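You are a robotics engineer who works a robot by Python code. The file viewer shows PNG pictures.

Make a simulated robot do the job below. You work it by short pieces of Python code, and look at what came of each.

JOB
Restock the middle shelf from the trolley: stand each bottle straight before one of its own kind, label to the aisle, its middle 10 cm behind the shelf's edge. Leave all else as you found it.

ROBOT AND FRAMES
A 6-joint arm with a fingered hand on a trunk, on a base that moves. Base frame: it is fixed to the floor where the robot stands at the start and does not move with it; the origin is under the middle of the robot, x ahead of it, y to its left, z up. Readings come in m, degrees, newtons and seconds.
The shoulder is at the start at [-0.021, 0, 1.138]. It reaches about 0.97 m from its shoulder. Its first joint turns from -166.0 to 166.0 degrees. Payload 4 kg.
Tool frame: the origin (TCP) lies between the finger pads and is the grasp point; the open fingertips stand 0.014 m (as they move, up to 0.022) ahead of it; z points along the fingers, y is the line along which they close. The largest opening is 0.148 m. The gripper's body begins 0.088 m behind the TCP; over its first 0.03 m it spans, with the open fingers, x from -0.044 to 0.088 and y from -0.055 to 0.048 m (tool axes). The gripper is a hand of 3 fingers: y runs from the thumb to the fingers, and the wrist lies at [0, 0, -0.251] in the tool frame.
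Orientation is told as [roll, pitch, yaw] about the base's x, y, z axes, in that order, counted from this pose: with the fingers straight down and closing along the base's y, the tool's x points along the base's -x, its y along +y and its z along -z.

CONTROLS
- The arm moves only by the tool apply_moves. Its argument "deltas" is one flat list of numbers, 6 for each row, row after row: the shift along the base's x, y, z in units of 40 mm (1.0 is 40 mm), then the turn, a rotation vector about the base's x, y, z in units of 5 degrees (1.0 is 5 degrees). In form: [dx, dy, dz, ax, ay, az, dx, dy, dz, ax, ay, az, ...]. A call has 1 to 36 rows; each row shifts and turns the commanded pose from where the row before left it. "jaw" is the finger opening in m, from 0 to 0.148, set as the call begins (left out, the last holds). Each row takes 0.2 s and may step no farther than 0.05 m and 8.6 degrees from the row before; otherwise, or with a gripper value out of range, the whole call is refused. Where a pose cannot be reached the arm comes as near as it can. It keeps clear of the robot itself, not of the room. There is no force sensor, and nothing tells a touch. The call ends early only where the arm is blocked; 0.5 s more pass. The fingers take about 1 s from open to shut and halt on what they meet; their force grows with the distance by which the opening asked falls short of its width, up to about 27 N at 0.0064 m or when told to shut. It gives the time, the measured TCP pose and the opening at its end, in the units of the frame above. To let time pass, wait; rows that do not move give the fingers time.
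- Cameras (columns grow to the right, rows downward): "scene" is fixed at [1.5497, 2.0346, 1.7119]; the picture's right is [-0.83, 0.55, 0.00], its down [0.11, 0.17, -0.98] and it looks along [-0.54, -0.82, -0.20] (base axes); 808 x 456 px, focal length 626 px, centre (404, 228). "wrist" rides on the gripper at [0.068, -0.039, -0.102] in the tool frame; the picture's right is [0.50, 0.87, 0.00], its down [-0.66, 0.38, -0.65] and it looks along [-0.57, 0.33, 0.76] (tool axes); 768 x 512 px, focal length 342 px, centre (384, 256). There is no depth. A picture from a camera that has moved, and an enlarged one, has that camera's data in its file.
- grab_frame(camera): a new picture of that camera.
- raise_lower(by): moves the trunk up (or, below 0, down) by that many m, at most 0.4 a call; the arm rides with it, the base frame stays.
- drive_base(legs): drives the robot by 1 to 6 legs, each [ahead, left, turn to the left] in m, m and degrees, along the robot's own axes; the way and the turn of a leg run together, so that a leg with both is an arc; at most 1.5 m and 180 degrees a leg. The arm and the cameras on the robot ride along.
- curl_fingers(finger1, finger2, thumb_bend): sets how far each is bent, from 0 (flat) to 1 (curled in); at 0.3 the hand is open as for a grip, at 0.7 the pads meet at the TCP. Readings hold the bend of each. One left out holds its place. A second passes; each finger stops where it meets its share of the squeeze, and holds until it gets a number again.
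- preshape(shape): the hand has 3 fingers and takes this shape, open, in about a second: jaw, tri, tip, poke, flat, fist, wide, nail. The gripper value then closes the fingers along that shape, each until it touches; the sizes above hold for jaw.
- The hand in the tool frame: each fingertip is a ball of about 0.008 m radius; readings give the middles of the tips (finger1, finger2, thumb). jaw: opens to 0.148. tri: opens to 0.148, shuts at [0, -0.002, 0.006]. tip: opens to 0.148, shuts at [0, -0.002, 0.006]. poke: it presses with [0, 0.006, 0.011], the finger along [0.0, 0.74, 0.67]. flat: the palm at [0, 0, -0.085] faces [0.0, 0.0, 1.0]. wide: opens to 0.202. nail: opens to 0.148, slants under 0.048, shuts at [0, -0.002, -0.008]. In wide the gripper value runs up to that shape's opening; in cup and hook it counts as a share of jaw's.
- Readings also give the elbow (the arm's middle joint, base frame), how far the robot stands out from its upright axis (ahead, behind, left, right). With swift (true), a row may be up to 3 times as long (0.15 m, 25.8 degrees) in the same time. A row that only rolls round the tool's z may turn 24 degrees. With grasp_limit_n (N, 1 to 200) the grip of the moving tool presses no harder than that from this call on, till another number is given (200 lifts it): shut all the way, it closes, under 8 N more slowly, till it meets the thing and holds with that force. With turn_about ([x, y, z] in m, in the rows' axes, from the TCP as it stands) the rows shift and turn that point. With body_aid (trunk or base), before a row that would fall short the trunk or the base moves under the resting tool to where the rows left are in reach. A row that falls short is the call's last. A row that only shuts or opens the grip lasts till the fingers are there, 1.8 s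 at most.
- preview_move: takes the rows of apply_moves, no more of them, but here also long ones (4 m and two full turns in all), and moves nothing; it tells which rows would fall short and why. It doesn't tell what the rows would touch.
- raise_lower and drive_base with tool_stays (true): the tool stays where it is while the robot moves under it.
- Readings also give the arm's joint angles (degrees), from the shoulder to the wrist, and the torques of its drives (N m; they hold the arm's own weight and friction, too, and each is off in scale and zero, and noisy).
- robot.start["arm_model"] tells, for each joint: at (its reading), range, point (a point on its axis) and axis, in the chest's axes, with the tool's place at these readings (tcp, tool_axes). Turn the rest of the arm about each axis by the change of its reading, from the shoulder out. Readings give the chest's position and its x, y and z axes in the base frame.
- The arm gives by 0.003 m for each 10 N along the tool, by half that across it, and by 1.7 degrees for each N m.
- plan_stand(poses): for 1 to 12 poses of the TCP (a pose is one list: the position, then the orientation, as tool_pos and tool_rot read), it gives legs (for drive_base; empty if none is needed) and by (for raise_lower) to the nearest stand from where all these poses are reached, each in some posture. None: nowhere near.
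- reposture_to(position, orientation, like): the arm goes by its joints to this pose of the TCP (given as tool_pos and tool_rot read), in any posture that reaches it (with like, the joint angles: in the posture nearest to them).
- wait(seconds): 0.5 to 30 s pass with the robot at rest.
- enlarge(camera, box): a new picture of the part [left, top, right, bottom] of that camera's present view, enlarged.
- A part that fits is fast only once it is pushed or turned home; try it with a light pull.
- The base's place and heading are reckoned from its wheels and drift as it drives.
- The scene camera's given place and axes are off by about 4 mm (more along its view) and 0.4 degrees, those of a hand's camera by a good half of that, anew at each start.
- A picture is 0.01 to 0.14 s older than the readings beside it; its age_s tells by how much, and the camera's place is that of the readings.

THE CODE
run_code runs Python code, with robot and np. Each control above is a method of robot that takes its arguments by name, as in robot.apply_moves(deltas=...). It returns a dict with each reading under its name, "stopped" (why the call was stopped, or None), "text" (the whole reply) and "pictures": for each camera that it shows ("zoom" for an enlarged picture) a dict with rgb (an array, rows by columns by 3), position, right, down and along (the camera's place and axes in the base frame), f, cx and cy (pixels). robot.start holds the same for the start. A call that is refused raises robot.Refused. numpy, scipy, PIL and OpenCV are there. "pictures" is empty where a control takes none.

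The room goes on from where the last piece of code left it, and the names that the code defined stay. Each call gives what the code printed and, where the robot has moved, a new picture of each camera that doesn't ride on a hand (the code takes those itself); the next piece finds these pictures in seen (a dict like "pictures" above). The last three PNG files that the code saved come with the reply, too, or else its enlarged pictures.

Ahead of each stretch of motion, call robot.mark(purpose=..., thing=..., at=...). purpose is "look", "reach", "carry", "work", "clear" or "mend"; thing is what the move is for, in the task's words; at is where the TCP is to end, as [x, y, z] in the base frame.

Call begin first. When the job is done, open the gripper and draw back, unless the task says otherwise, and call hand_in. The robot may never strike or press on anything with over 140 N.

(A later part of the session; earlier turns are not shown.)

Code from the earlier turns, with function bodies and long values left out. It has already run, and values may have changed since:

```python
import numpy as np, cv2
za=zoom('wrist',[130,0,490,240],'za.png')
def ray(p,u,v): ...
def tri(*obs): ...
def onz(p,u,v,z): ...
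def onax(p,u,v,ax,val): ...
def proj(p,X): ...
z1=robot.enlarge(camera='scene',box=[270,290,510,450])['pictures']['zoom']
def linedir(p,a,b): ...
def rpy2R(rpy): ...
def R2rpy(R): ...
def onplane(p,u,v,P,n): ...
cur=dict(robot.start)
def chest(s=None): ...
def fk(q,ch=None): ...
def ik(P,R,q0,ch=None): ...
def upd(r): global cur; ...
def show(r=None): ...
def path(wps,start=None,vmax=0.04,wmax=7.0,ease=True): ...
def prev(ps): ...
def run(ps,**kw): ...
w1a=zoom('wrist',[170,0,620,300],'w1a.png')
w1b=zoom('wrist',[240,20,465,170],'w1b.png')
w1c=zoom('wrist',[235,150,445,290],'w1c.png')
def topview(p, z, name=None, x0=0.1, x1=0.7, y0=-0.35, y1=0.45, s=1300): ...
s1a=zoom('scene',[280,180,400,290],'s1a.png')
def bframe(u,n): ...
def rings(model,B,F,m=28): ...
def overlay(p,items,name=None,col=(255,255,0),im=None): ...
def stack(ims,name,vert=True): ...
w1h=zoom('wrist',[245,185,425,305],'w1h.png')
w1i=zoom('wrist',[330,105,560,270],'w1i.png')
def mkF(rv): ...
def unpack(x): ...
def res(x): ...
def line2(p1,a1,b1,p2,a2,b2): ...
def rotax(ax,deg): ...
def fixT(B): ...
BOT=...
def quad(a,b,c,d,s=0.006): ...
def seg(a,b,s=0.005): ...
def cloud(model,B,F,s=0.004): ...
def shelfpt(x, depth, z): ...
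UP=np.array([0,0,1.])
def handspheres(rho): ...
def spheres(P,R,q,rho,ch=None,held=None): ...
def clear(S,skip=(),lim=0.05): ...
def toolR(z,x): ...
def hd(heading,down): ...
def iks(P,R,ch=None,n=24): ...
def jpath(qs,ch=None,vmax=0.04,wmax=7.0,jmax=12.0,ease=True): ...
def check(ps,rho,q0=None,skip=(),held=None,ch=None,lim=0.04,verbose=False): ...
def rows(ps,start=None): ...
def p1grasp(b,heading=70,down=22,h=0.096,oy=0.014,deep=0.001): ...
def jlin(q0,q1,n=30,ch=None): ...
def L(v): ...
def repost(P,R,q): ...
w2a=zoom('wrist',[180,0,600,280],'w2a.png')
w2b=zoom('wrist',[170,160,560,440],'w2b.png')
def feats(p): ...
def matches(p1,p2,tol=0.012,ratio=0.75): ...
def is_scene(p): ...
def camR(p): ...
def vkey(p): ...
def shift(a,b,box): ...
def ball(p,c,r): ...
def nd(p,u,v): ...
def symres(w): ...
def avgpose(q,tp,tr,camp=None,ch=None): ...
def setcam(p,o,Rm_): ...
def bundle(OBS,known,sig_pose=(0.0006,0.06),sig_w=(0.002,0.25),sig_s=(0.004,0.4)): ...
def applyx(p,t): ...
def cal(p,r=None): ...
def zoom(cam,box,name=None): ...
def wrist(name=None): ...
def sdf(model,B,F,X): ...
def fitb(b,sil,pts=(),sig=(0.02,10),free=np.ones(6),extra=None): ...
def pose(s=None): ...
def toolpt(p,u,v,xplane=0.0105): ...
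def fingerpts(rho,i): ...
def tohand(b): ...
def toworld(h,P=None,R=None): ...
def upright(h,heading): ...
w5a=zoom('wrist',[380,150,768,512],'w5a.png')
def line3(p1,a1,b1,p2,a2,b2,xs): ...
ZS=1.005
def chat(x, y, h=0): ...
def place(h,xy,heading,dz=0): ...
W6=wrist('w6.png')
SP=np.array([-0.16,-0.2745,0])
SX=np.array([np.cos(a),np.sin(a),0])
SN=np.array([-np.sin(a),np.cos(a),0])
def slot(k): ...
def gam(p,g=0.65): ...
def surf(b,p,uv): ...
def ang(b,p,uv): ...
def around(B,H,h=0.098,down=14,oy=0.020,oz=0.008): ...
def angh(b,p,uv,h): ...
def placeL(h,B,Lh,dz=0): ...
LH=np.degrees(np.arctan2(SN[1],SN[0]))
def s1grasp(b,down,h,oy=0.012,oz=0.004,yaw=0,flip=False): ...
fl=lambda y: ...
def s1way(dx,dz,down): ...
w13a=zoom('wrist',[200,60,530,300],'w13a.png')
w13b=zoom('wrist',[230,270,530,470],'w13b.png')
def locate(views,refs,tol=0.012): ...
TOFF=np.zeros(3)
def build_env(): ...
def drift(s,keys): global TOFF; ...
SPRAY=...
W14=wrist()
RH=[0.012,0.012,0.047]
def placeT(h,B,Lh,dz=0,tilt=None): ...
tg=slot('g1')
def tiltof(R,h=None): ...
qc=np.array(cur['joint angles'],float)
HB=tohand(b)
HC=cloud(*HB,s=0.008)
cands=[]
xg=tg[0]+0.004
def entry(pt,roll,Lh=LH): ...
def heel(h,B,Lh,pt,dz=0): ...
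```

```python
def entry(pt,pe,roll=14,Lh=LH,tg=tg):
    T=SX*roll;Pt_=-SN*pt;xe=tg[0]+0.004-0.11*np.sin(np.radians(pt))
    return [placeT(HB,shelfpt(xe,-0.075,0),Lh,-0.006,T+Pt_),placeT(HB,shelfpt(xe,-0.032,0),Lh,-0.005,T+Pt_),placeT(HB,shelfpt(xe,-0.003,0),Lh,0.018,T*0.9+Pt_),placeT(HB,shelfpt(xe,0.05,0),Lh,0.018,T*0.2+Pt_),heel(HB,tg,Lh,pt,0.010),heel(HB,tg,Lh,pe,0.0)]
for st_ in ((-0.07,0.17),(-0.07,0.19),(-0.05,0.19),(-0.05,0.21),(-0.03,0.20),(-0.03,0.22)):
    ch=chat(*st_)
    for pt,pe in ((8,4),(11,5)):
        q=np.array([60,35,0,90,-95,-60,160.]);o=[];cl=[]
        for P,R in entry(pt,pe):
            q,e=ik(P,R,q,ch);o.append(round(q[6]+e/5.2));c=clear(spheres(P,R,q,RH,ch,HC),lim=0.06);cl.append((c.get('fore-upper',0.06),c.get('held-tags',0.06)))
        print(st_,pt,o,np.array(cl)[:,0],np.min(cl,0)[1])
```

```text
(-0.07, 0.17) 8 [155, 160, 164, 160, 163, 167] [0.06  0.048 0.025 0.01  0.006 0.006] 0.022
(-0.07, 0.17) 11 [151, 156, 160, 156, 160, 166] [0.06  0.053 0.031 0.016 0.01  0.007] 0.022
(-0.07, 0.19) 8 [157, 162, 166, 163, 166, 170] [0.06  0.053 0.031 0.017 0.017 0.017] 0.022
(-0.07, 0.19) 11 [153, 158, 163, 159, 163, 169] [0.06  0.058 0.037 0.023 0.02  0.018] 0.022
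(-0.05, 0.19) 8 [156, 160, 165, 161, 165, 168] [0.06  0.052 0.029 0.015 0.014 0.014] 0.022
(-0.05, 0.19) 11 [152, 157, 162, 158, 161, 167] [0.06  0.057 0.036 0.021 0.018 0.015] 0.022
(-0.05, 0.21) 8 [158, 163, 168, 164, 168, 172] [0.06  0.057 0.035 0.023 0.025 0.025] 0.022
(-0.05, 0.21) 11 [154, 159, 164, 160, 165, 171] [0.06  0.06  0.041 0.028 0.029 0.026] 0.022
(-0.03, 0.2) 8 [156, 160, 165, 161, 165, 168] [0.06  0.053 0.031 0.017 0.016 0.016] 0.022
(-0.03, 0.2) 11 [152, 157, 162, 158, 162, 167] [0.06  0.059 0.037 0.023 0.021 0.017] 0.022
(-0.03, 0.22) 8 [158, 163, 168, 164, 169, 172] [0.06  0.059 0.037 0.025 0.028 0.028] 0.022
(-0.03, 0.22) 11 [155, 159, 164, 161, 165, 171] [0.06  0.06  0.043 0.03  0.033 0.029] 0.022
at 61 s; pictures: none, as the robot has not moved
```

```python
r=upd(robot.drive_base(legs=[[0.055,-0.007,0.0]]));show(r)
E=entry(9,5)
ps=path([placeT(HB,[0.45,-0.12],LH,0.02,-SN*5+SX*5),E[0]],vmax=0.035,wmax=5);qe=check(ps,RH,held=HC,lim=0.05)
ps2=path(E[1:],start=E[0],vmax=0.014,wmax=4);check(ps2,RH,q0=qe,held=HC,lim=0.04,verbose=True);prev(ps+ps2)
```

```text
stopped stopped in leg 1: the robot was blocked; the commanded pose is now the measured one | pos [0.5814, 0.0161, 1.1098] rot [-2.9, 63.3, 175.3] gap 0.0482 bend [0.7, 0.73, 0.47] q [22.0, 22.0, 0.0, 108.8, -45.7, -27.2, 126.8] base [-0.0619, 0.196, 0.6] t 66.1
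11 rows; end q [ 65.4  33.5   0.  100.4 -85.7 -69.2 156.1] max joint step 6.8 ik err 0.0 [('held-tags', (0.037, 10))]
0 [ 0.375 -0.251  1.112] [ 66.  34.   0.  99. -86. -69. 157.] 0.0 [('held-tags', 0.032)]
1 [ 0.374 -0.265  1.112] [ 66.  36.   0.  96. -87. -70. 158.] 0.0 [('held-tags', 0.027)]
2 [ 0.373 -0.278  1.113] [ 67.  37.   0.  93. -88. -70. 160.] 0.0 [('held-tags', 0.023), ('held-shelf', 0.04)]
3 [ 0.373 -0.291  1.114] [ 68.  39.   0.  90. -89. -71. 161.] 0.0 [('held-tags', 0.022), ('held-shelf', 0.027)]
4 [ 0.373 -0.3    1.124] [ 68.  39.   0.  88. -90. -71. 163.] 0.0 [('held-tags', 0.018), ('held-shelf', 0.022)]
5 [ 0.372 -0.309  1.134] [ 69.  39.   0.  86. -91. -71. 165.] 0.0 [('held-tags', 0.018), ('held-shelf', 0.019), ('fore-upper', 0.037)]
6 [ 0.372 -0.322  1.137] [ 69.  40.   0.  83. -92. -71. 165.] 0.0 [('held-shelf', 0.016), ('held-tags', 0.024), ('fore-upper', 0.032)]
7 [ 0.371 -0.335  1.139] [ 69.  41.   0.  81. -92. -70. 164.] 0.0 [('held-shelf', 0.016), ('fore-upper', 0.028), ('held-tags', 0.03)]
8 [ 0.37  -0.348  1.14 ] [ 70.  42.   0.  79. -92. -69. 163.] 0.0 [('held-shelf', 0.016), ('fore-upper', 0.024), ('held-tags', 0.037)]
9 [ 0.37  -0.362  1.14 ] [ 70.  43.   0.  76. -93. -69. 162.] 0.0 [('held-shelf', 0.016), ('fore-upper', 0.021)]
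10 [ 0.369 -0.375  1.14 ] [ 71.  45.   0.  73. -93. -69. 162.] 0.0 [('held-shelf', 0.015), ('fore-upper', 0.019)]
11 [ 0.369 -0.388  1.14 ] [ 71.  46.   0.  70. -94. -69. 163.] 0.0 [('held-shelf', 0.015), ('fore-upper', 0.018)]
12 [ 0.368 -0.401  1.14 ] [ 71.  48.   0.  66. -95. -69. 165.] 0.0 [('held-shelf', 0.014), ('fore-upper', 0.018)]
13 [ 0.367 -0.415  1.138] [ 72.  51.   0.  62. -96. -69. 166.] 0.0 [('held-shelf', 0.013), ('fore-upper', 0.02)]
14 [ 0.372 -0.417  1.13 ] [ 71.  51.   0.  60. -99. -68. 168.] 0.0 [('held-shelf', 0.006), ('fore-upper', 0.019)]
15 [ 0.376 -0.417  1.126] [  71.   51.    0.   59. -100.  -67.  169.] 0.0 [('held-shelf', 0.002), ('fore-upper', 0.02)]
16 rows; end q [  70.7   51.5    0.    59.2 -100.2  -67.3  169.4] max joint step 3.9 ik err 0.0 [('held-shelf', (0.002, 15)), ('held-tags', (0.018, 4)), ('fore-upper', (0.018, 11)), ('cam-tags', (0.036, 6))]
27 rows: every row is in reach
fingertips at the last pose, as now bent (base frame): [[0.381, -0.423, 1.132], [0.373, -0.423, 1.125], [0.38, -0.367, 1.129]]
at 66 s; pictures: scene
```

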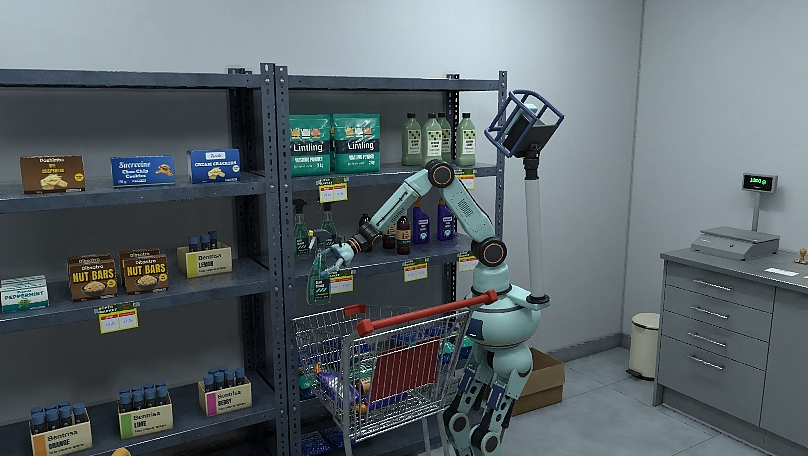

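```python
print(cur['text'][:300])
z1m=robot.enlarge(camera='scene',box=[270,290,510,450])['pictures']['zoom']
for nm,bx in dict(post=(60,100,130,400),trolley=(400,170,540,280),corner=(270,330,350,450),front=(120,80,260,200),handle=(560,10,720,70)).items(): print(nm,shift(z1,z1m,bx))
s19=zoom('scene',[380,340,560,456],'s19.png')
```

```text
clock: 66.1
tool_pos: [0.5814, 0.0161, 1.1098]
tool_rot: [-2.9, 63.3, 175.3]
finger_gap: 0.0482
shape: jaw
bend: [0.7, 0.73, 0.47]
fingertips: [[0.0078, 0.0051, 0.0045], [-0.0019, 0.0073, -0.0012], [0.0, -0.0495, 0.0049]]
joint angles: [22.0, 22.0, 0.0, 108.8, -45.7, -27.2, 126.8]
joint torques: [0.
post [-0.02  0.04]
trolley [-3.51 10.19]
corner [-0.78  0.16]
front [-0.18  0.05]
handle [-0.48  0.23]
at 66 s; pictures: s19.png
```

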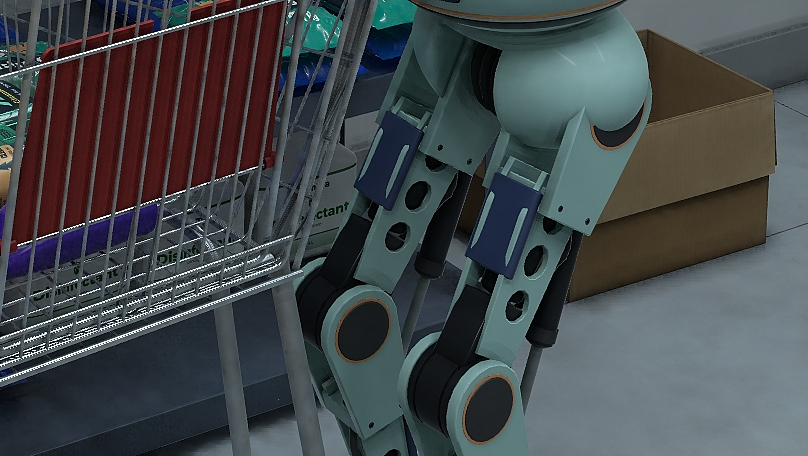

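```python
r=run(ps);print(cur['fingertips'],cur['joint torques'])
b=toworld(HB);W20=wrist();s20=zoom('scene',[295,175,385,285],'s20.png');overlay(s20,rings(*b)+rings(*BOT['g1'])+rings(*BOT['g2']),'o1.png')
overlay(W20,rings(*b)+rings(*BOT['g1'])+rings(*BOT['g2'])+[seg(shelfpt(0,0,ZS),shelfpt(0.53,0,ZS),0.02)],'o2.png',im=gam(W20));
```

```text
stopped None | pos [0.3728, -0.241, 1.1119] rot [-45.9, 63.5, 137.9] gap 0.0482 bend [0.69, 0.74, 0.47] q [65.5, 33.5, 0.0, 100.5, -85.8, -69.3, 155.9] base [-0.0622, 0.1962, 0.6] t 68.8
[[0.0091, 0.0051, 0.0041], [0.0004, 0.0077, -0.0018], [0.0, -0.0495, 0.0049]] [1.76, -24.42, -0.19, -7.68, 1.61, -1.77, 0.07]
at 69 s; pictures: scene, s20.png, o1.png, o2.png
```

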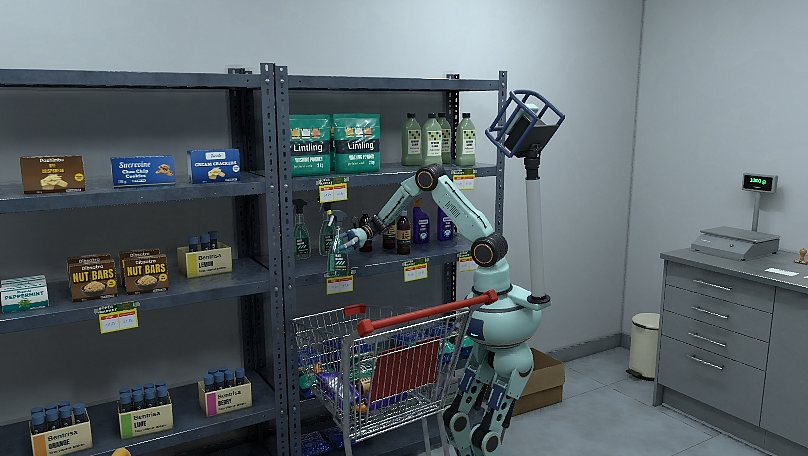

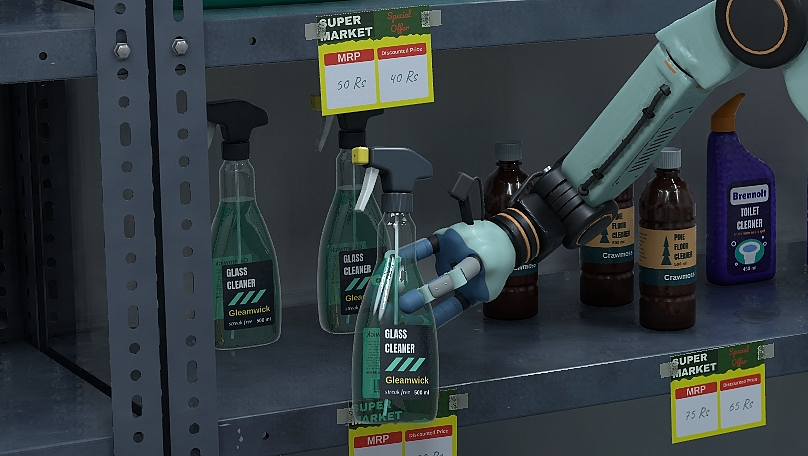

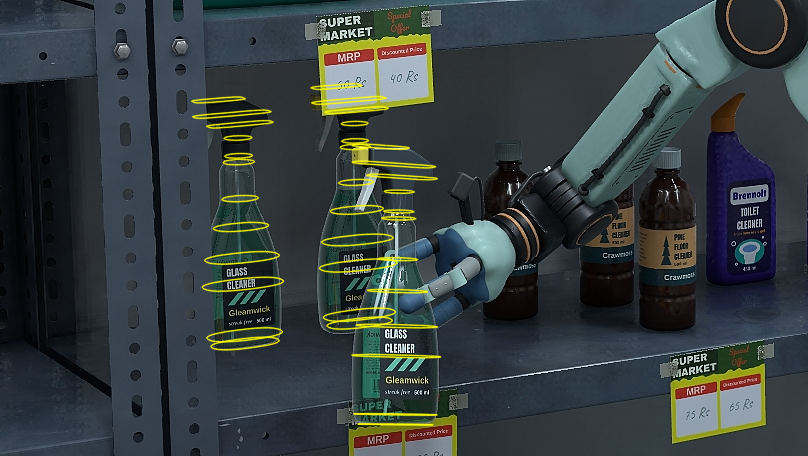

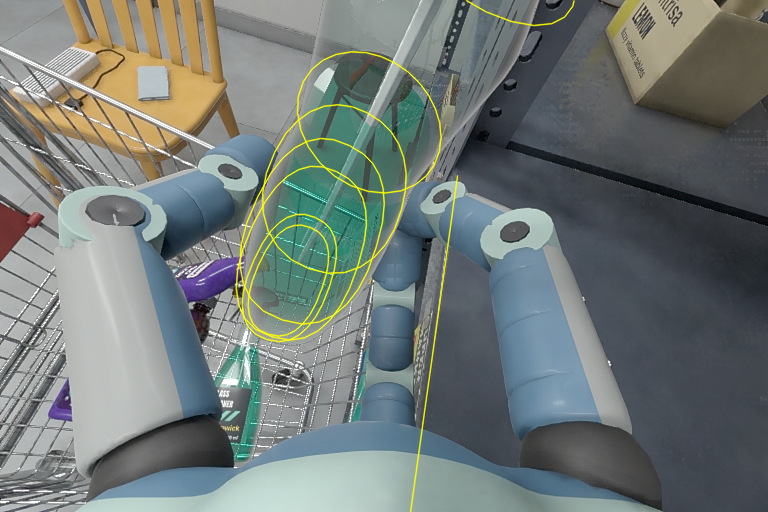

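```python
w20a=zoom('wrist',[360,170,560,430]);overlay(w20a,[seg(shelfpt(0.2,0,ZS),shelfpt(0.53,0,ZS),0.02)],'o1.png',im=gam(w20a))
g1=[SPRAY,np.array([0.385,-0.578,ZS]),bframe(UP,SN)]
g1=fitb(g1,[(w5a,[(623,335),(660,315),(740,302),(640,390),(685,431),(750,434)]),(s20,[(281,290),(280,335),(250,346),(219,175),(253,175),(268,235)])],sig=(0.01,5),free=np.array([1,1,0,0,0,0]))
W6b=dict(W6);W6b['position']=W6['position']-np.array([-0.0026,0.002,0])
g2=[SPRAY,np.array([0.245,-0.572,ZS]),bframe(UP,SN)]
g2=fitb(g2,[(W6b,[(724,378),(748,368),(735,405),(752,430)]),(s1a,[(317,270),(319,300),(395,260),(394,300),(357,313),(335,150),(370,150)])],sig=(0.01,5),free=np.array([1,1,0,0,0,0]))
stack([overlay(W6b,rings(*g1)+rings(*g2),im=gam(W6)),overlay(w5a,rings(*g1),im=gam(w5a))],'o2.png')
```

```text
res [-1.5  0.9 -1.4  2.5 -1.   0.1  0.8  2.  -1.2  0.8  0.3 -1.2] 
B [ 0.3852 -0.5799  1.005 ] u [0. 0. 1.] n [0.0401 0.9992 0.    ]
res [-1.1  1.1 -0.8 -0.   0.6  1.1  0.9  2.1 -0.4  1.7  0.7] 
B [ 0.2481 -0.5677  1.005 ] u [0. 0. 1.] n [0.0401 0.9992 0.    ]
at 69 s; pictures: o1.png, o2.png
```

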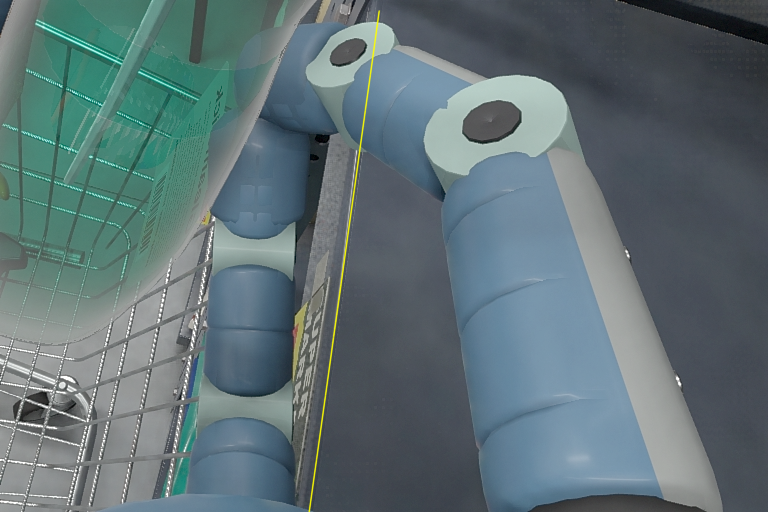

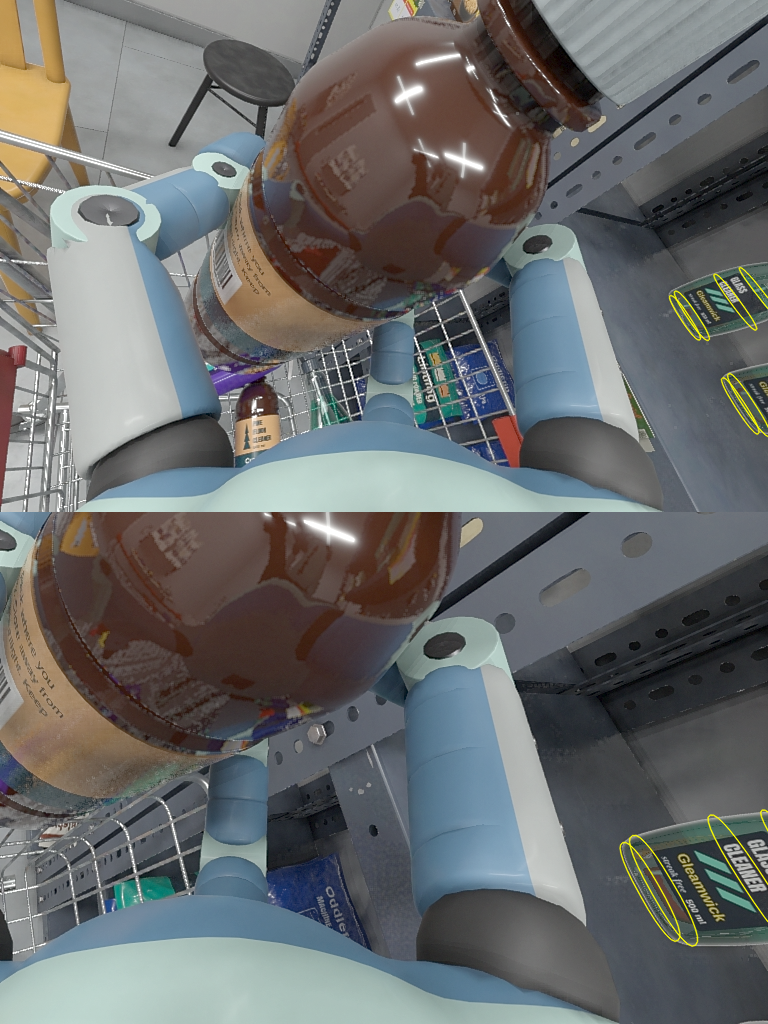

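```python
BOT['g1'][1]=g1[1]+[-0.0026,0.002,0];BOT['g2'][1]=g2[1]+[-0.0026,0.002,0];build_env();tg=slot('g1');print(tg)
sil=[(s20,[(352,360),(351,400),(360,305),(384,215),(439,355),(438,400),(414,230),(384,203),(414,203),(395,423),(390,147),(431,168)]),
     (W20,[(324,10),(300,90),(265,170),(240,250),(238,300),(280,339),(325,322),(370,272),(420,175),(470,115),(520,50)])]
b=fitb(toworld(HB),sil,[((-0.0452,0,0.2705),s20,(360,155))],sig=(0.004,3));HB=tohand(b);HC=cloud(*HB,s=0.008);print(HB[1:])
E=entry(9,5,tg=tg)
ps2=path(E[1:5],vmax=0.014,wmax=4);check(ps2,RH,held=HC,lim=0.04);print(ik(*E[5],cur['joint angles']));prev(ps2+[E[5]])
```

```text
[ 0.3899 -0.3967  1.005 ]
res [-0.9  1.3  2.2 -1.6 -0.4  1.2 -1.7 -0.5  0.5 -2.9 -0.1 -4.4 -1.4 -0.6  0.1  0.2  0.5 -0.1 -0.2  1.5 -0.6 -0.2 -0.8  0.8 -0.1 -1.3] 
B [ 0.3973 -0.1928  1.0028] u [-0.1676 -0.2322  0.9581] n [-0.0019  0.9719  0.2352]
[array([-0.1041, -0.011 ,  0.0627]), array([[-0.4842, -0.0808,  0.8712],
       [ 0.0065, -0.996 , -0.0888],
       [-0.8749,  0.0373, -0.4828]])]
15 rows; end q [ 71.8  50.3   0.   62.6 -95.4 -68.2 165.8] max joint step 3.7 ik err 0.0 [('held-shelf', (0.012, 13)), ('held-tags', (0.017, 5)), ('fore-upper', (0.017, 12)), ('cam-tags', (0.034, 6))]
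(array([ 70.6154,  50.9105,   0.    ,  60.1292, -99.9472, -66.1989, 169.6199]), np.float64(7.483121488094109e-08))
16 rows: every row is in reach
fingertips at the last pose, as now bent (base frame): [[0.382, -0.424, 1.134], [0.373, -0.426, 1.128], [0.381, -0.369, 1.131]]
at 69 s; pictures: scene
```

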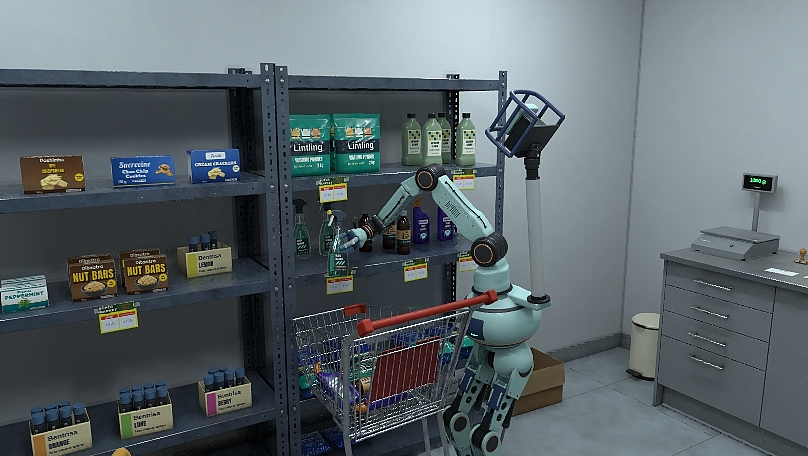

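```python
r=run(ps2);print(cur['fingertips'],cur['joint torques'])
b=toworld(HB);W21=wrist();s21=zoom('scene',[280,175,370,275],'s21.png');overlay(s21,rings(*b),'o1.png')
overlay(W21,rings(*b)+rings(*BOT['g1'])+[seg(shelfpt(0.2,0,ZS),shelfpt(0.53,0,ZS),0.02)],'o2.png',im=gam(W21));
```

```text
stopped None | pos [0.3664, -0.4188, 1.1392] rot [-14.7, 69.7, 163.9] gap 0.0485 bend [0.69, 0.74, 0.47] q [71.7, 50.0, 0.0, 63.2, -94.9, -67.8, 165.4] base [-0.0622, 0.1961, 0.6] t 72.2
[[0.0109, 0.0049, 0.0038], [0.0001, 0.0068, -0.0018], [0.0, -0.0495, 0.0049]] [2.33, -30.11, -0.33, -9.29, 2.01, -0.86, 0.05]
at 72 s; pictures: scene, s21.png, o1.png, o2.png
```

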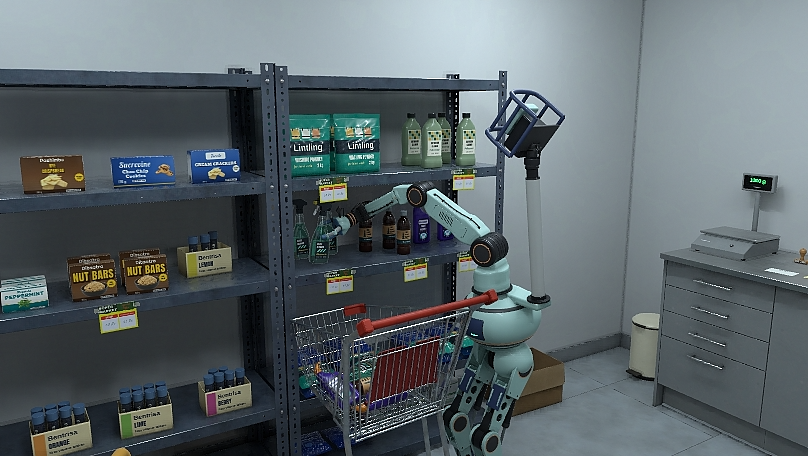

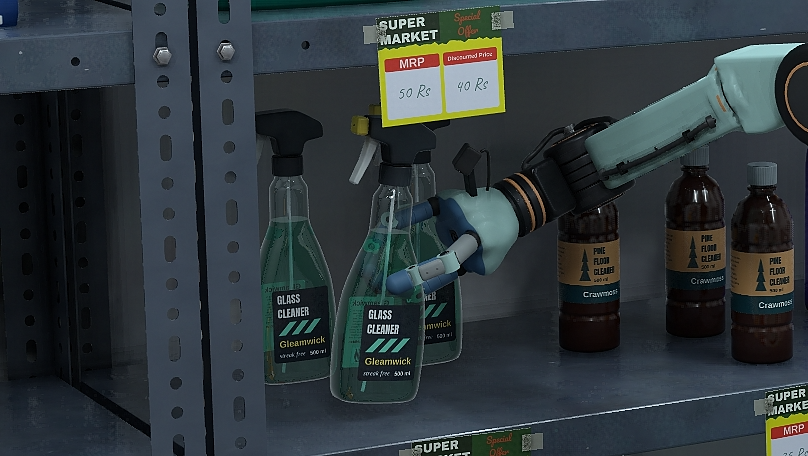

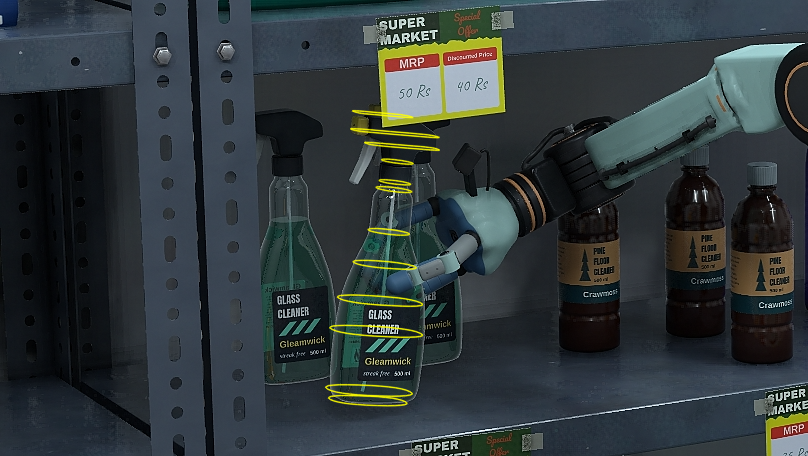

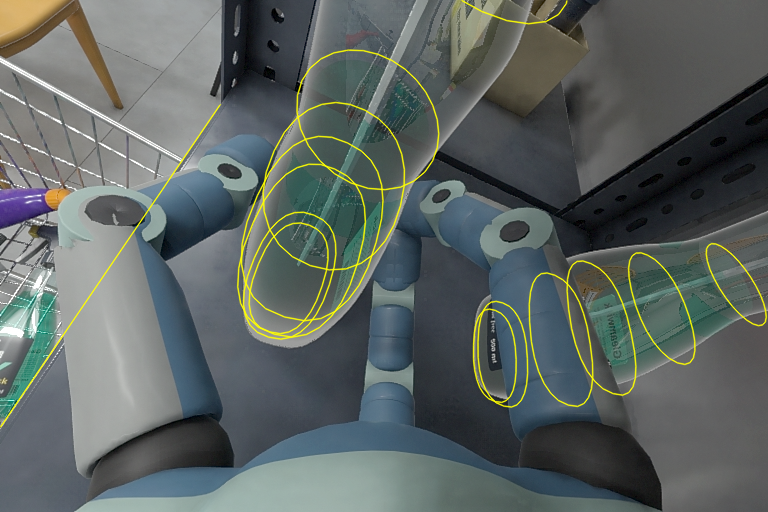

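```python
sil=[(s21,[(333,340),(331,385),(345,290),(371,215),(425,330),(420,385),(411,215),(380,172),(411,175),(378,402)]),
     (W21,[(326,10),(302,95),(268,170),(245,245),(243,310),(290,347),(330,330),(372,272),(420,178),(470,118),(520,52)])]
b=fitb(toworld(HB),sil,[((-0.0452,0,0.2705),s21,(360,125))],sig=(0.004,3));HB=tohand(b);HC=cloud(*HB,s=0.008);print(HB[1:])
tg=slot('g1')+SX*0.002
for pe in (5,4,3,2): print(pe,ik(*heel(HB,tg,LH,pe),cur['joint angles']))
```

```text
res [ 0.1  0.  -0.7  0.7 -0.1  2.5  0.1 -0.1 -0.4 -3.8 -1.5 -1.  -0.  -0.3 -0.5 -0.5  0.2 -0.1 -0.9 -0.3 -0.7  1.  -0.1 -1.9] 
B [ 0.3855 -0.3986  1.0191] u [-0.133   0.0137  0.991 ] n [-0.0219  0.9996 -0.0167]
[array([-0.1077, -0.0096,  0.0582]), array([[-0.4528, -0.1197,  0.8835],
       [ 0.0746, -0.9926, -0.0962],
       [-0.8885, -0.0223, -0.4584]])]
5 (array([ 70.0361,  48.4632,   0.    ,  65.7334, -95.4275, -62.4466, 167.2085]), np.float64(5.756680586389528e-11))
4 (array([ 69.7563,  48.4687,   0.    ,  65.0194, -96.7688, -61.9418, 168.5117]), np.float64(1.10919814793745e-06))
3 (array([ 69.4718,  48.4956,   0.    ,  64.2774, -98.1387, -61.4713, 169.8458]), np.float64(1.387972602185888e-07))
2 (array([ 69.1829,  48.5443,   0.    ,  63.5067, -99.5366, -61.037 , 171.2101]), np.float64(1.1761732457247245e-10))
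at 72 s; pictures: none, as the robot has not moved
```

```python
Pp,Rp=heel(HB,tg,LH+1,3.5,0.0);print(ik(Pp,Rp,cur['joint angles']))
Pm_,Rm_=heel(HB,tg,LH+1,4.5,0.005)
ps=path([(Pm_,Rm_)],vmax=0.006,wmax=2,ease=False)+path([(Pp,Rp)],start=(Pm_,Rm_),vmax=0.003,ease=False)
r=run(ps);print(cur['fingertips'],cur['joint torques'],pose()[0]-Pp)
b=toworld(HB);W22=wrist();s22=zoom('scene',[280,185,360,275]);stack([overlay(s22,rings(*b)),overlay(W22,rings(*b),im=gam(W22))],'o1.png')
```

```text
(array([ 69.7351,  49.218 ,   0.    ,  63.2307, -98.1454, -62.7805, 169.6591]), np.float64(6.06932632311826e-09))
stopped None | pos [0.3799, -0.4177, 1.1287] rot [-14.5, 65.2, 162.1] gap 0.0487 bend [0.69, 0.74, 0.47] q [69.8, 49.5, 0.0, 62.5, -98.7, -63.4, 170.2] base [-0.0622, 0.1961, 0.6] t 73.7
[[0.0109, 0.0049, 0.0038], [0.0001, 0.0068, -0.0018], [0.0, -0.0505, 0.0049]] [2.91, -29.2, -0.31, -9.78, 1.77, -0.9, 0.11] [-0.0002  0.0002  0.0008]
at 74 s; pictures: scene, o1.png
```

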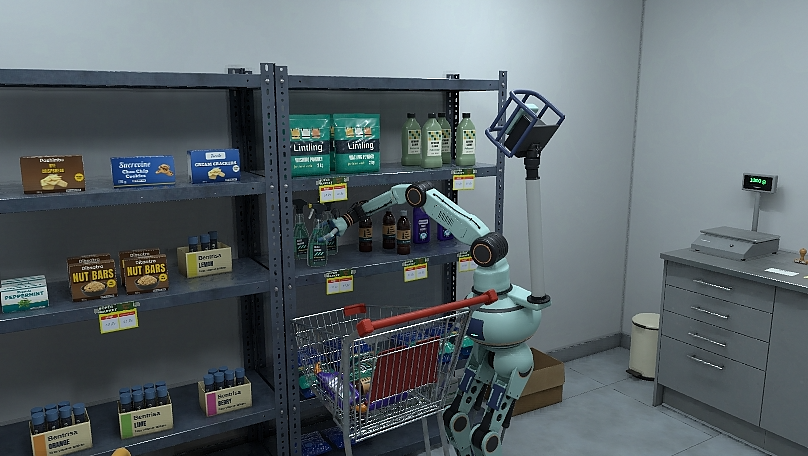

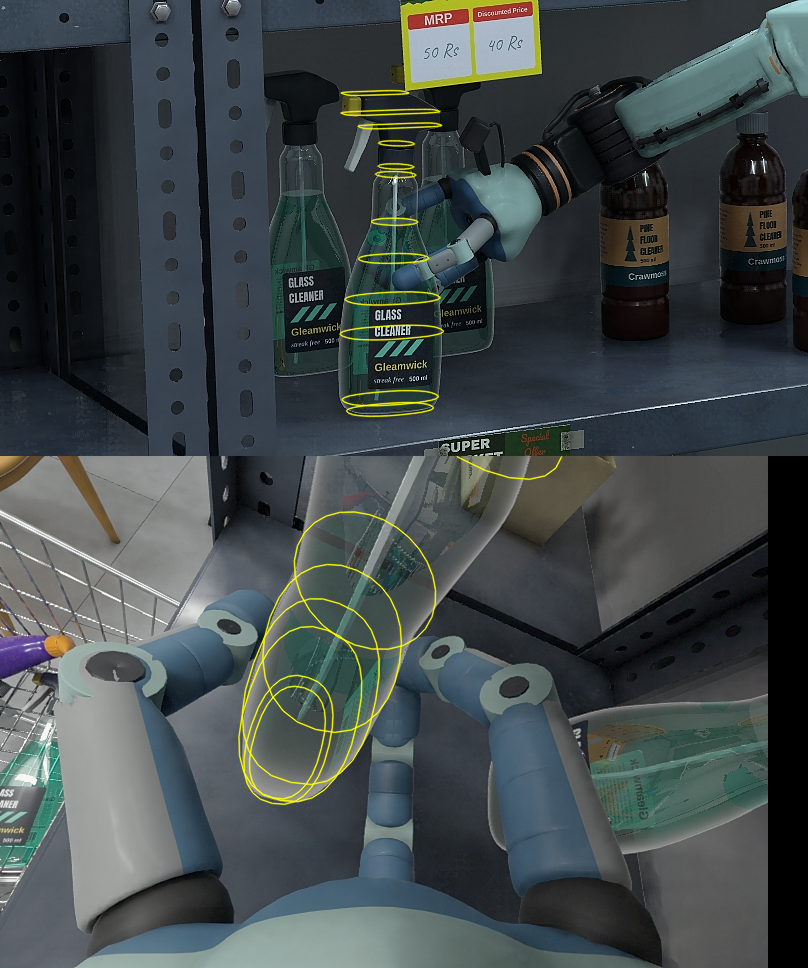

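```python
t0_=np.array(cur['joint torques'])
r=upd(robot.apply_moves(deltas=[0.02,0,-0.075,0,0,0]));show(r);print(cur['joint torques'])
if cur['joint torques'][4]<1.2:
    robot.mark(purpose='clear',thing='glass cleaner bottle',at=L(Pp+[-0.07,0.2,0.03]))
    r=upd(robot.apply_moves(deltas=[0.]*6,jaw=0.12));show(r);print(cur['joint torques'])
b=[SPRAY,np.r_[tg[:2],ZS],bframe(UP,SN)]
W23=wrist();s23=zoom('scene',[280,185,360,275]);stack([overlay(s23,rings(*b)),overlay(W23,rings(*b),im=gam(W23))],'o1.png')
```

```text
stopped None | pos [0.3803, -0.4186, 1.126] rot [-14.6, 65.2, 162.0] gap 0.0487 bend [0.69, 0.74, 0.47] q [69.7, 49.8, 0.0, 62.5, -98.5, -63.3, 170.0] base [-0.0622, 0.1961, 0.6] t 74.3
[2.63, -29.44, -0.21, -8.97, 1.7, -0.66, 0.0]
at 74 s; pictures: scene, o1.png
```

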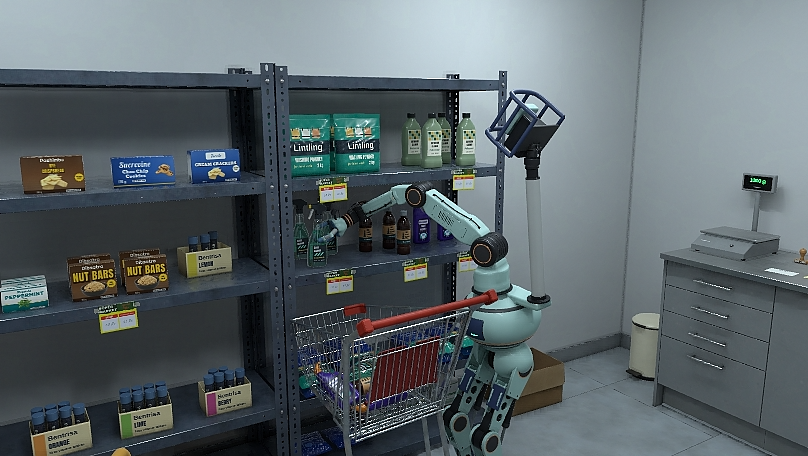

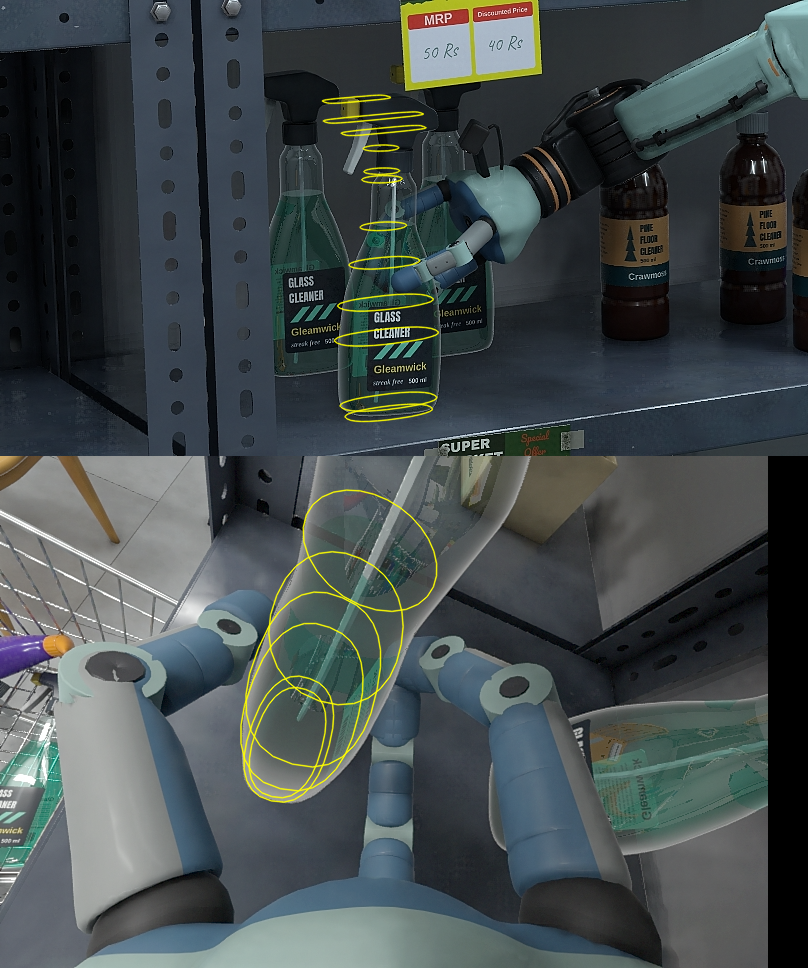

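```python
r=upd(robot.apply_moves(deltas=[0.03,0,-0.1,0,0,0]));show(r);print(cur['joint torques'])
if cur['joint torques'][4]<1.2:
    robot.mark(purpose='clear',thing='glass cleaner bottle',at=L(Pp+[-0.07,0.2,0.03]))
    r=upd(robot.apply_moves(deltas=[0.]*6,jaw=0.12));show(r);print(cur['joint torques'])
W23=wrist();s23=zoom('scene',[280,185,360,275]);stack([overlay(s23,rings(*b)),overlay(W23,rings(*b),im=gam(W23))],'o1.png')
```

```text
stopped None | pos [0.3823, -0.4168, 1.1233] rot [-14.9, 65.4, 161.6] gap 0.0487 bend [0.69, 0.74, 0.47] q [69.6, 49.9, 0.0, 62.6, -98.1, -63.1, 169.8] base [-0.0622, 0.1961, 0.6] t 74.8
[3.06, -23.11, -0.24, -5.89, -0.01, -0.3, -0.08]
stopped None | pos [0.3811, -0.4177, 1.1214] rot [-13.7, 65.3, 162.6] gap 0.1227 bend [0.38, 0.37, 0.36] q [69.5, 49.9, 0.0, 63.0, -98.2, -62.8, 169.2] base [-0.0622, 0.1961, 0.6] t 76.3
[2.12, -25.53, -0.26, -7.49, 0.75, -0.38, -0.02]
at 76 s; pictures: scene, o1.png
```

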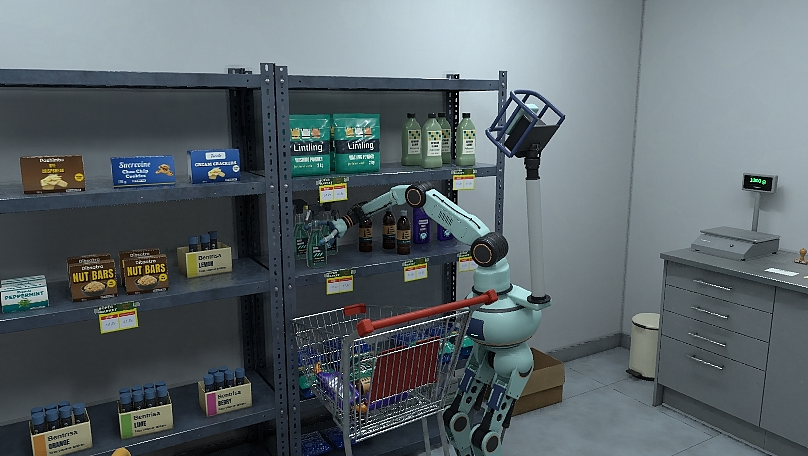

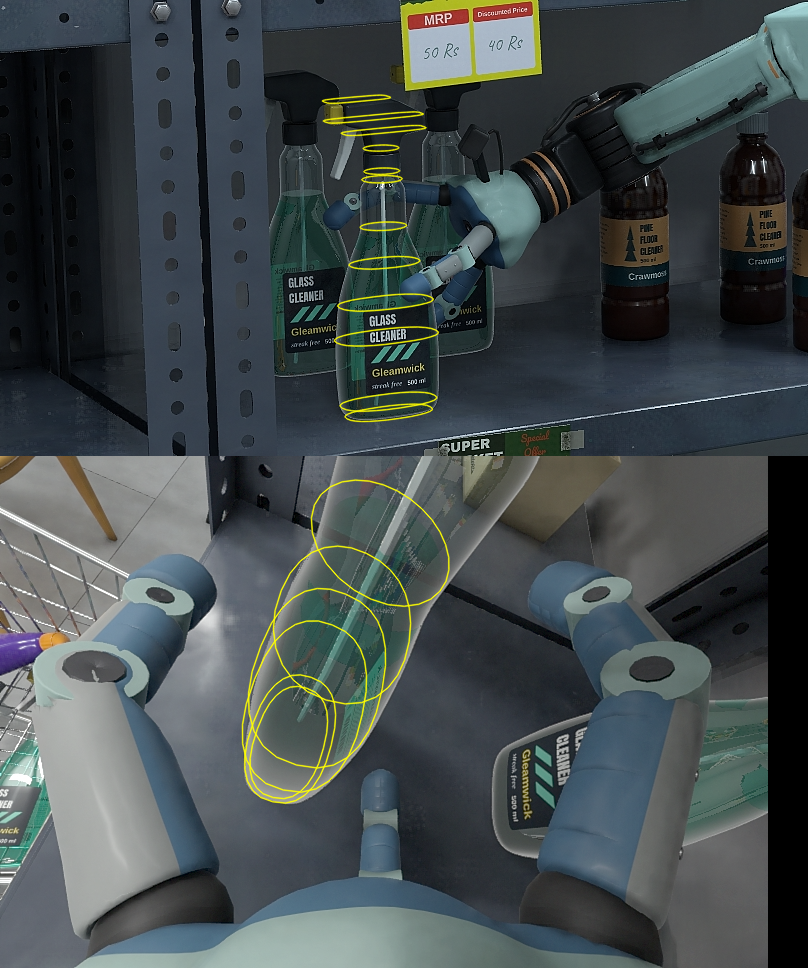

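```python
b=fitb(b,[(W23,[(322,10),(295,90),(265,175),(246,255),(246,310),(290,346),(330,325),(375,268),(425,170),(480,85),(520,25)]),(s23,[(335,340),(339,400),(438,340),(436,395),(361,200),(406,200)])],sig=(0.01,5),free=np.array([1,1,0,0,0,1]))
print('depth',-(b[1]-SP)@SN,'lat',(b[1]-slot('g1'))@SX);b[2]=bframe(UP,SN);BOT['S1']=b
XQ=np.unique(np.round(np.concatenate([[m[1] for m in matches(a_,b_,tol=0.0008)] for a_,b_ in ((w1i,w2a),(w1i,w2b),(w1c,w2b),(w1b,w2b),(w1h,w2b),(w1h,za),(w1c,za),(w1a,w2b))]),3),axis=0)+TOFF
def planefit(X):
    for _ in range(6):
        c=X.mean(0);n=np.linalg.svd(X-c)[2][2];n*=np.sign(n[2]);d=(X-c)@n;X=X[np.abs(d)<max(2*d.std(),0.001)]
    return c,n,len(X),d.std()
for k in ('T1','T2','S2','P2'):
    bb=BOT[k];l=(XQ-bb[1])@bb[2];m=(np.abs(l[:,0])<0.035)&(l[:,2]>0.01)&(l[:,2]<0.13)&(np.abs(l[:,1]-0.025)<0.016)
    print(k,m.sum(),planefit(XQ[m]),'local n',np.percentile(l[m,1],[10,50,90]),'model n',bb[2][:,1])
```

```text
res [ 0.4  0.8  0.4 -0.1 -0.1 -0.5 -0.3  0.5  0.4  0.7  0.2 -0.2  0.7  0.1 -0.4  0.1  1.7] 
B [ 0.3919 -0.3968  1.005 ] u [0. 0. 1.] n [0.0055 1.     0.    ]
depth 0.1000026862476152 lat 0.0020498164739474567
T1 52 (array([0.5167, 0.0633, 0.6411]), array([0.4503, 0.4897, 0.7466]), 37, np.float64(0.0006245231482677046)) local n [0.0186 0.0211 0.024 ] model n [0.4043 0.4678 0.7859]
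T2 199 (array([0.3584, 0.11  , 0.6107]), array([0.007 , 0.0805, 0.9967]), 167, np.float64(0.0007129512740163221)) local n [0.0223 0.0239 0.0253] model n [-0.0085  0.081   0.9967]
S2 42 (array([ 0.3418, -0.0816,  0.6313]), array([0.0006, 0.1767, 0.9843]), 38, np.float64(0.00041326261170393296)) local n [0.0219 0.0227 0.0236] model n [-0.0117  0.078   0.9969]
P2 52 (array([0.3773, 0.0322, 0.6341]), array([0.0533, 0.221 , 0.9738]), 39, np.float64(0.0008993569231777531)) local n [0.0223 0.0285 0.0309] model n [ 0.0428 -0.0035  0.9991]
at 76 s; pictures: none, as the robot has not moved
```

```python
def shifted(p,s):
    q=dict(p);q['position']=p['position']+s;return q
def TOILm(a,t=0.0235,wn=-0.026):
    return [(0.002,0,a-.004,t-.004,4),(0.01,0,a,t,4),(0.07,0,a,t,4),(0.135,0,a,t,4),(0.162,-.016,a-.016,.021,3),(0.188,wn,.017,.017,2),(0.192,wn,.0145,.0145,2),(0.208,wn,.0145,.0145,2),(0.238,-.015,.003,.003,2)]
w2aS,w2bS,w1iS,w1hS,zaS,w1bS,w1cS=[shifted(p,TOFF) for p in (w2a,w2b,w1i,w1h,za,w1b,w1c)]
silT2=[(w2aS,[(19,340),(21,440),(70,312),(180,319),(300,327),(60,478),(150,476),(250,470)]),(w1iS,[(322,100),(280,190),(240,275),(380,72),(460,108),(480,165),(430,260),(370,360)]),
       (w13b,[(72,320),(115,190),(165,60),(100,390),(200,413),(290,340),(335,170)])]
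def surfpts(k,lo=0.012):
    bb=BOT[k];l=(XQ-bb[1])@bb[2];m=(np.abs(l[:,0])<0.025)&(l[:,2]>0.015)&(l[:,2]<0.125)&(np.abs(l[:,1]-0.023)<0.007);return XQ[m][:: max(1,m.sum()//25)]
X2=surfpts('T2');X1=surfpts('T1')
for a_ in (0.041,0.0425,0.044):
    m=TOILm(a_);t2=fitb([m,*BOT['T2'][1:]],silT2,sig=(0.005,4),extra=lambda B,F:sdf(m,B,F,X2)/0.002)
```

```text
res [-0.3  0.6  2.9  2.8  3.1  2.6  3.8  2.9  2.6  1.8  1.2  0.3  2.8  2.3  3.   0.3  3.4  3.9  1.6 -1.7 -1.7  3.4  2.3 -0.9  0.5 -0.7  0.4  2.4 -0.2 -0.1 -0.4
 -0.  -0.1  0.2  0.6 -0.3  0.   0.9  0.1  0.  -0.2 -0.  -0.2 -0.2  0.3 -0.5 -0.6 -0.2  0.1  0.1 -1.1] 
B [0.2763 0.1062 0.5876] u [ 0.9967  0.0804 -0.0067] n [-0.0013  0.0989  0.9951]
res [-0.2  0.7  1.3  1.4  2.   1.3  2.4  1.3  1.4  0.4 -0.3  0.3  2.9  0.7  1.6 -0.9  1.7  2.4  0.2 -1.8 -1.9  2.   0.8 -1.2  0.2 -1.   0.2  2.3 -0.4 -0.2 -0.5
 -0.1 -0.1  0.1  0.6 -0.3  0.   0.9  0.1  0.  -0.2  0.  -0.1 -0.1  0.4 -0.3 -0.4 -0.1  0.2  0.3 -0.9] 
B [0.2763 0.1065 0.5883] u [ 0.9968  0.0781 -0.0159] n [0.0082 0.0982 0.9951]
res [-0.3  0.6  0.1 -0.   0.3 -0.   1.  -0.  -0.1 -1.  -1.7  0.2  2.8 -0.5  0.2 -2.5  0.1  0.9 -1.2 -1.6 -1.5  0.8 -0.7 -0.6  0.9 -0.4  0.8  2.7  0.2  0.3 -0.2
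  0.3 -0.   0.2  0.9 -0.1  0.1  1.   0.2  0.1 -0.1  0.1 -0.2 -0.1  0.4 -0.5 -0.5 -0.3 -0.   0.2 -1. ] 
B [0.2764 0.1066 0.5867] u [0.997  0.0777 0.0016] n [-0.008   0.0824  0.9966]
at 76 s; pictures: none, as the robot has not moved
```

```python
TOIL=TOILm(0.0438);BOT['T2']=[TOIL,t2[1],t2[2]]
for k in ('t1','t2'): BOT[k][0]=TOIL
silT1=[(w2bS,[(392,135),(410,200),(445,290),(480,345),(555,410),(600,395),(585,340),(545,240),(500,150),(440,104)]),
   (w1hS,[(650,197),(500,165),(370,145),(230,195),(125,211),(115,298),(250,327),(400,345),(540,362),(640,310),(672,240)]),
   (w13a,[(420,317),(550,330),(680,348),(748,362),(748,416),(690,412),(600,476),(480,467),(390,453),(362,400),(378,345)])]
t1=fitb([TOIL,*BOT['T1'][1:]],silT1,sig=(0.006,5),extra=lambda B,F:sdf(TOIL,B,F,X1)/0.002);BOT['T1']=t1
stack([overlay(w2bS,rings(*t1)+rings(*BOT['T2'])+rings(*BOT['P2'])),overlay(w13a,rings(*t1))],'o1.png')
build_env()
def flatgrasp(b,h,roll=0,pitch=0,oy=0.02,oz=0.0,flip=False):
    F=b[2];u,n=F[:,2],F[:,1]
    R=toolR(-n,-u if flip else u);R=rotax(u,roll)@R;R=rotax(R[:,1],pitch)@R
    return b[1]+u*h+R@np.array([0,oy,oz]),R
for roll in (0,10,15,20,25):
  for pitch in (0,-12):
    P,R=flatgrasp(t1,0.085,roll,pitch,oy=0.02);sol=iks(P,R)
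    q=sol[0] if sol else None
    print(roll,pitch,P,R[:,2],[s.round().tolist() for s in sol][:2],list(clear(spheres(P,R,q,0.082),lim=0.03).items())[:8])
```

```text
res [-2.1  1.   0.7  1.5 -1.   0.3  0.2  1.5 -1.4 -0.7 -0.3 -0.  -1.1 -1.5  2.3  0.2 -1.1 -1.   0.8  0.6  0.4 -0.  -0.7 -1.2 -0.1  0.8 -8.1 -2.4  0.9 -0.7 -0.5
  0.8  0.2 -2.5 -2.6 -0.  -0.2  0.3 -0.2  0.2 -0.3  0.   0.5  1.1 -1.   1.1  0.8  0.6 -0.4  0.1  0.  -0.6 -0.3 -0.1  0.2  0.9  1.3 -0.7 -0.3  1.5 -0.4  0.9
  0.3  0.1 -0.4 -0.   1.4 -0.4 -0.7 -0.3 -0.9 -0.   0.4 -0.5  0.6 -0.2  0.7 -0.   0.2  0.6] 
B [0.4987 0.1127 0.5878] u [ 0.1837 -0.8671  0.463 ] n [0.4587 0.4922 0.7398]
0 0 [0.4969 0.0405 0.6369] [-0.4587 -0.4922 -0.7398] [] [('wrist-far', -0.055), ('cam-far', -0.022), ('palm-far', -0.014), ('th-far', -0.012), ('th-T1', 0.002), ('f2-T1', 0.004), ('f2-T2', 0.009), ('f1-T1', 0.011)]
0 -12 [0.4969 0.0405 0.6369] [-0.4869 -0.3012 -0.8199] [] [('wrist-far', -0.047), ('cam-far', -0.022), ('palm-far', -0.017), ('th-far', -0.012), ('th-T1', 0.002), ('f2-T1', 0.007), ('f1-T1', 0.01), ('th-floor', 0.012)]
10 0 [0.4956 0.0388 0.6342] [-0.3008 -0.498  -0.8133] [[3.0, 99.0, 0.0, 18.0, 149.0, -77.0, 4.0]] [('wrist-far', -0.016), ('cam-far', -0.015), ('th-far', -0.012), ('fore-far', -0.009), ('th-T1', 0.003), ('f2-T2', 0.004), ('palm-far', 0.005), ('f2-T1', 0.005)]
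10 -12 [0.4956 0.0388 0.6342] [-0.3324 -0.3068 -0.8918] [] [('wrist-far', -0.025), ('cam-far', -0.016), ('th-far', -0.012), ('palm-far', 0.001), ('th-T1', 0.003), ('f2-T1', 0.007), ('f1-T1', 0.01), ('f2-T2', 0.012)]
15 0 [0.4951 0.0379 0.6327] [-0.2181 -0.4952 -0.8409] [[3.0, 88.0, 0.0, 41.0, -35.0, 62.0, -169.0], [3.0, 88.0, 0.0, 41.0, 145.0, -62.0, 11.0]] [('th-far', -0.012), ('cam-far', -0.005), ('f2-T2', 0.002), ('th-T1', 0.003), ('f2-T1', 0.004), ('wrist-far', 0.005), ('f1-T1', 0.011), ('fore-far', 0.012)]
15 -12 [0.4951 0.0379 0.6327] [-0.2515 -0.3041 -0.9188] [[7.0, 88.0, 0.0, 38.0, 159.0, -62.0, -0.0]] [('th-far', -0.012), ('cam-far', -0.008), ('wrist-far', -0.004), ('fore-far', 0.003), ('th-T1', 0.003), ('f2-T1', 0.008), ('f2-T2', 0.009), ('palm-far', 0.011)]
20 0 [0.4948 0.0371 0.6312] [-0.1337 -0.4887 -0.8622] [[3.0, 83.0, 0.0, 52.0, -39.0, 52.0, -164.0], [3.0, 83.0, 0.0, 52.0, 141.0, -52.0, 16.0]] [('th-far', -0.012), ('f2-T2', 0.002), ('cam-far', 0.004), ('f2-T1', 0.004), ('th-T1', 0.004), ('f1-T1', 0.011), ('palm-far', 0.025), ('f2-floor', 0.027)]
20 -12 [0.4948 0.0371 0.6312] [-0.169  -0.2977 -0.9396] [[8.0, 83.0, 0.0, 50.0, 157.0, -51.0, 1.0]] [('th-far', -0.012), ('cam-far', -0.0), ('th-T1', 0.004), ('f2-T2', 0.006), ('f2-T1', 0.008), ('f1-T1', 0.01), ('wrist-far', 0.018), ('palm-far', 0.021)]
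25 0 [0.4947 0.0362 0.6297] [-0.0483 -0.4784 -0.8768] [[4.0, 80.0, 0.0, 61.0, -44.0, 43.0, -158.0], [4.0, 80.0, 0.0, 60.0, 136.0, -43.0, 22.0]] [('th-far', -0.011), ('f2-T2', 0.003), ('f2-T1', 0.004), ('th-T1', 0.006), ('f1-T1', 0.011), ('cam-far', 0.014), ('f2-floor', 0.022), ('f2-P2', 0.029)]
25 -12 [0.4947 0.0362 0.6297] [-0.0855 -0.2877 -0.9539] [[8.0, 79.0, 0.0, 59.0, 155.0, -41.0, 3.0]] [('th-far', -0.011), ('f2-T2', 0.003), ('th-T1', 0.006), ('cam-far', 0.008), ('f2-T1', 0.008), ('f1-T1', 0.01), ('palm-far', 0.03)]
at 76 s; pictures: o1.png
```

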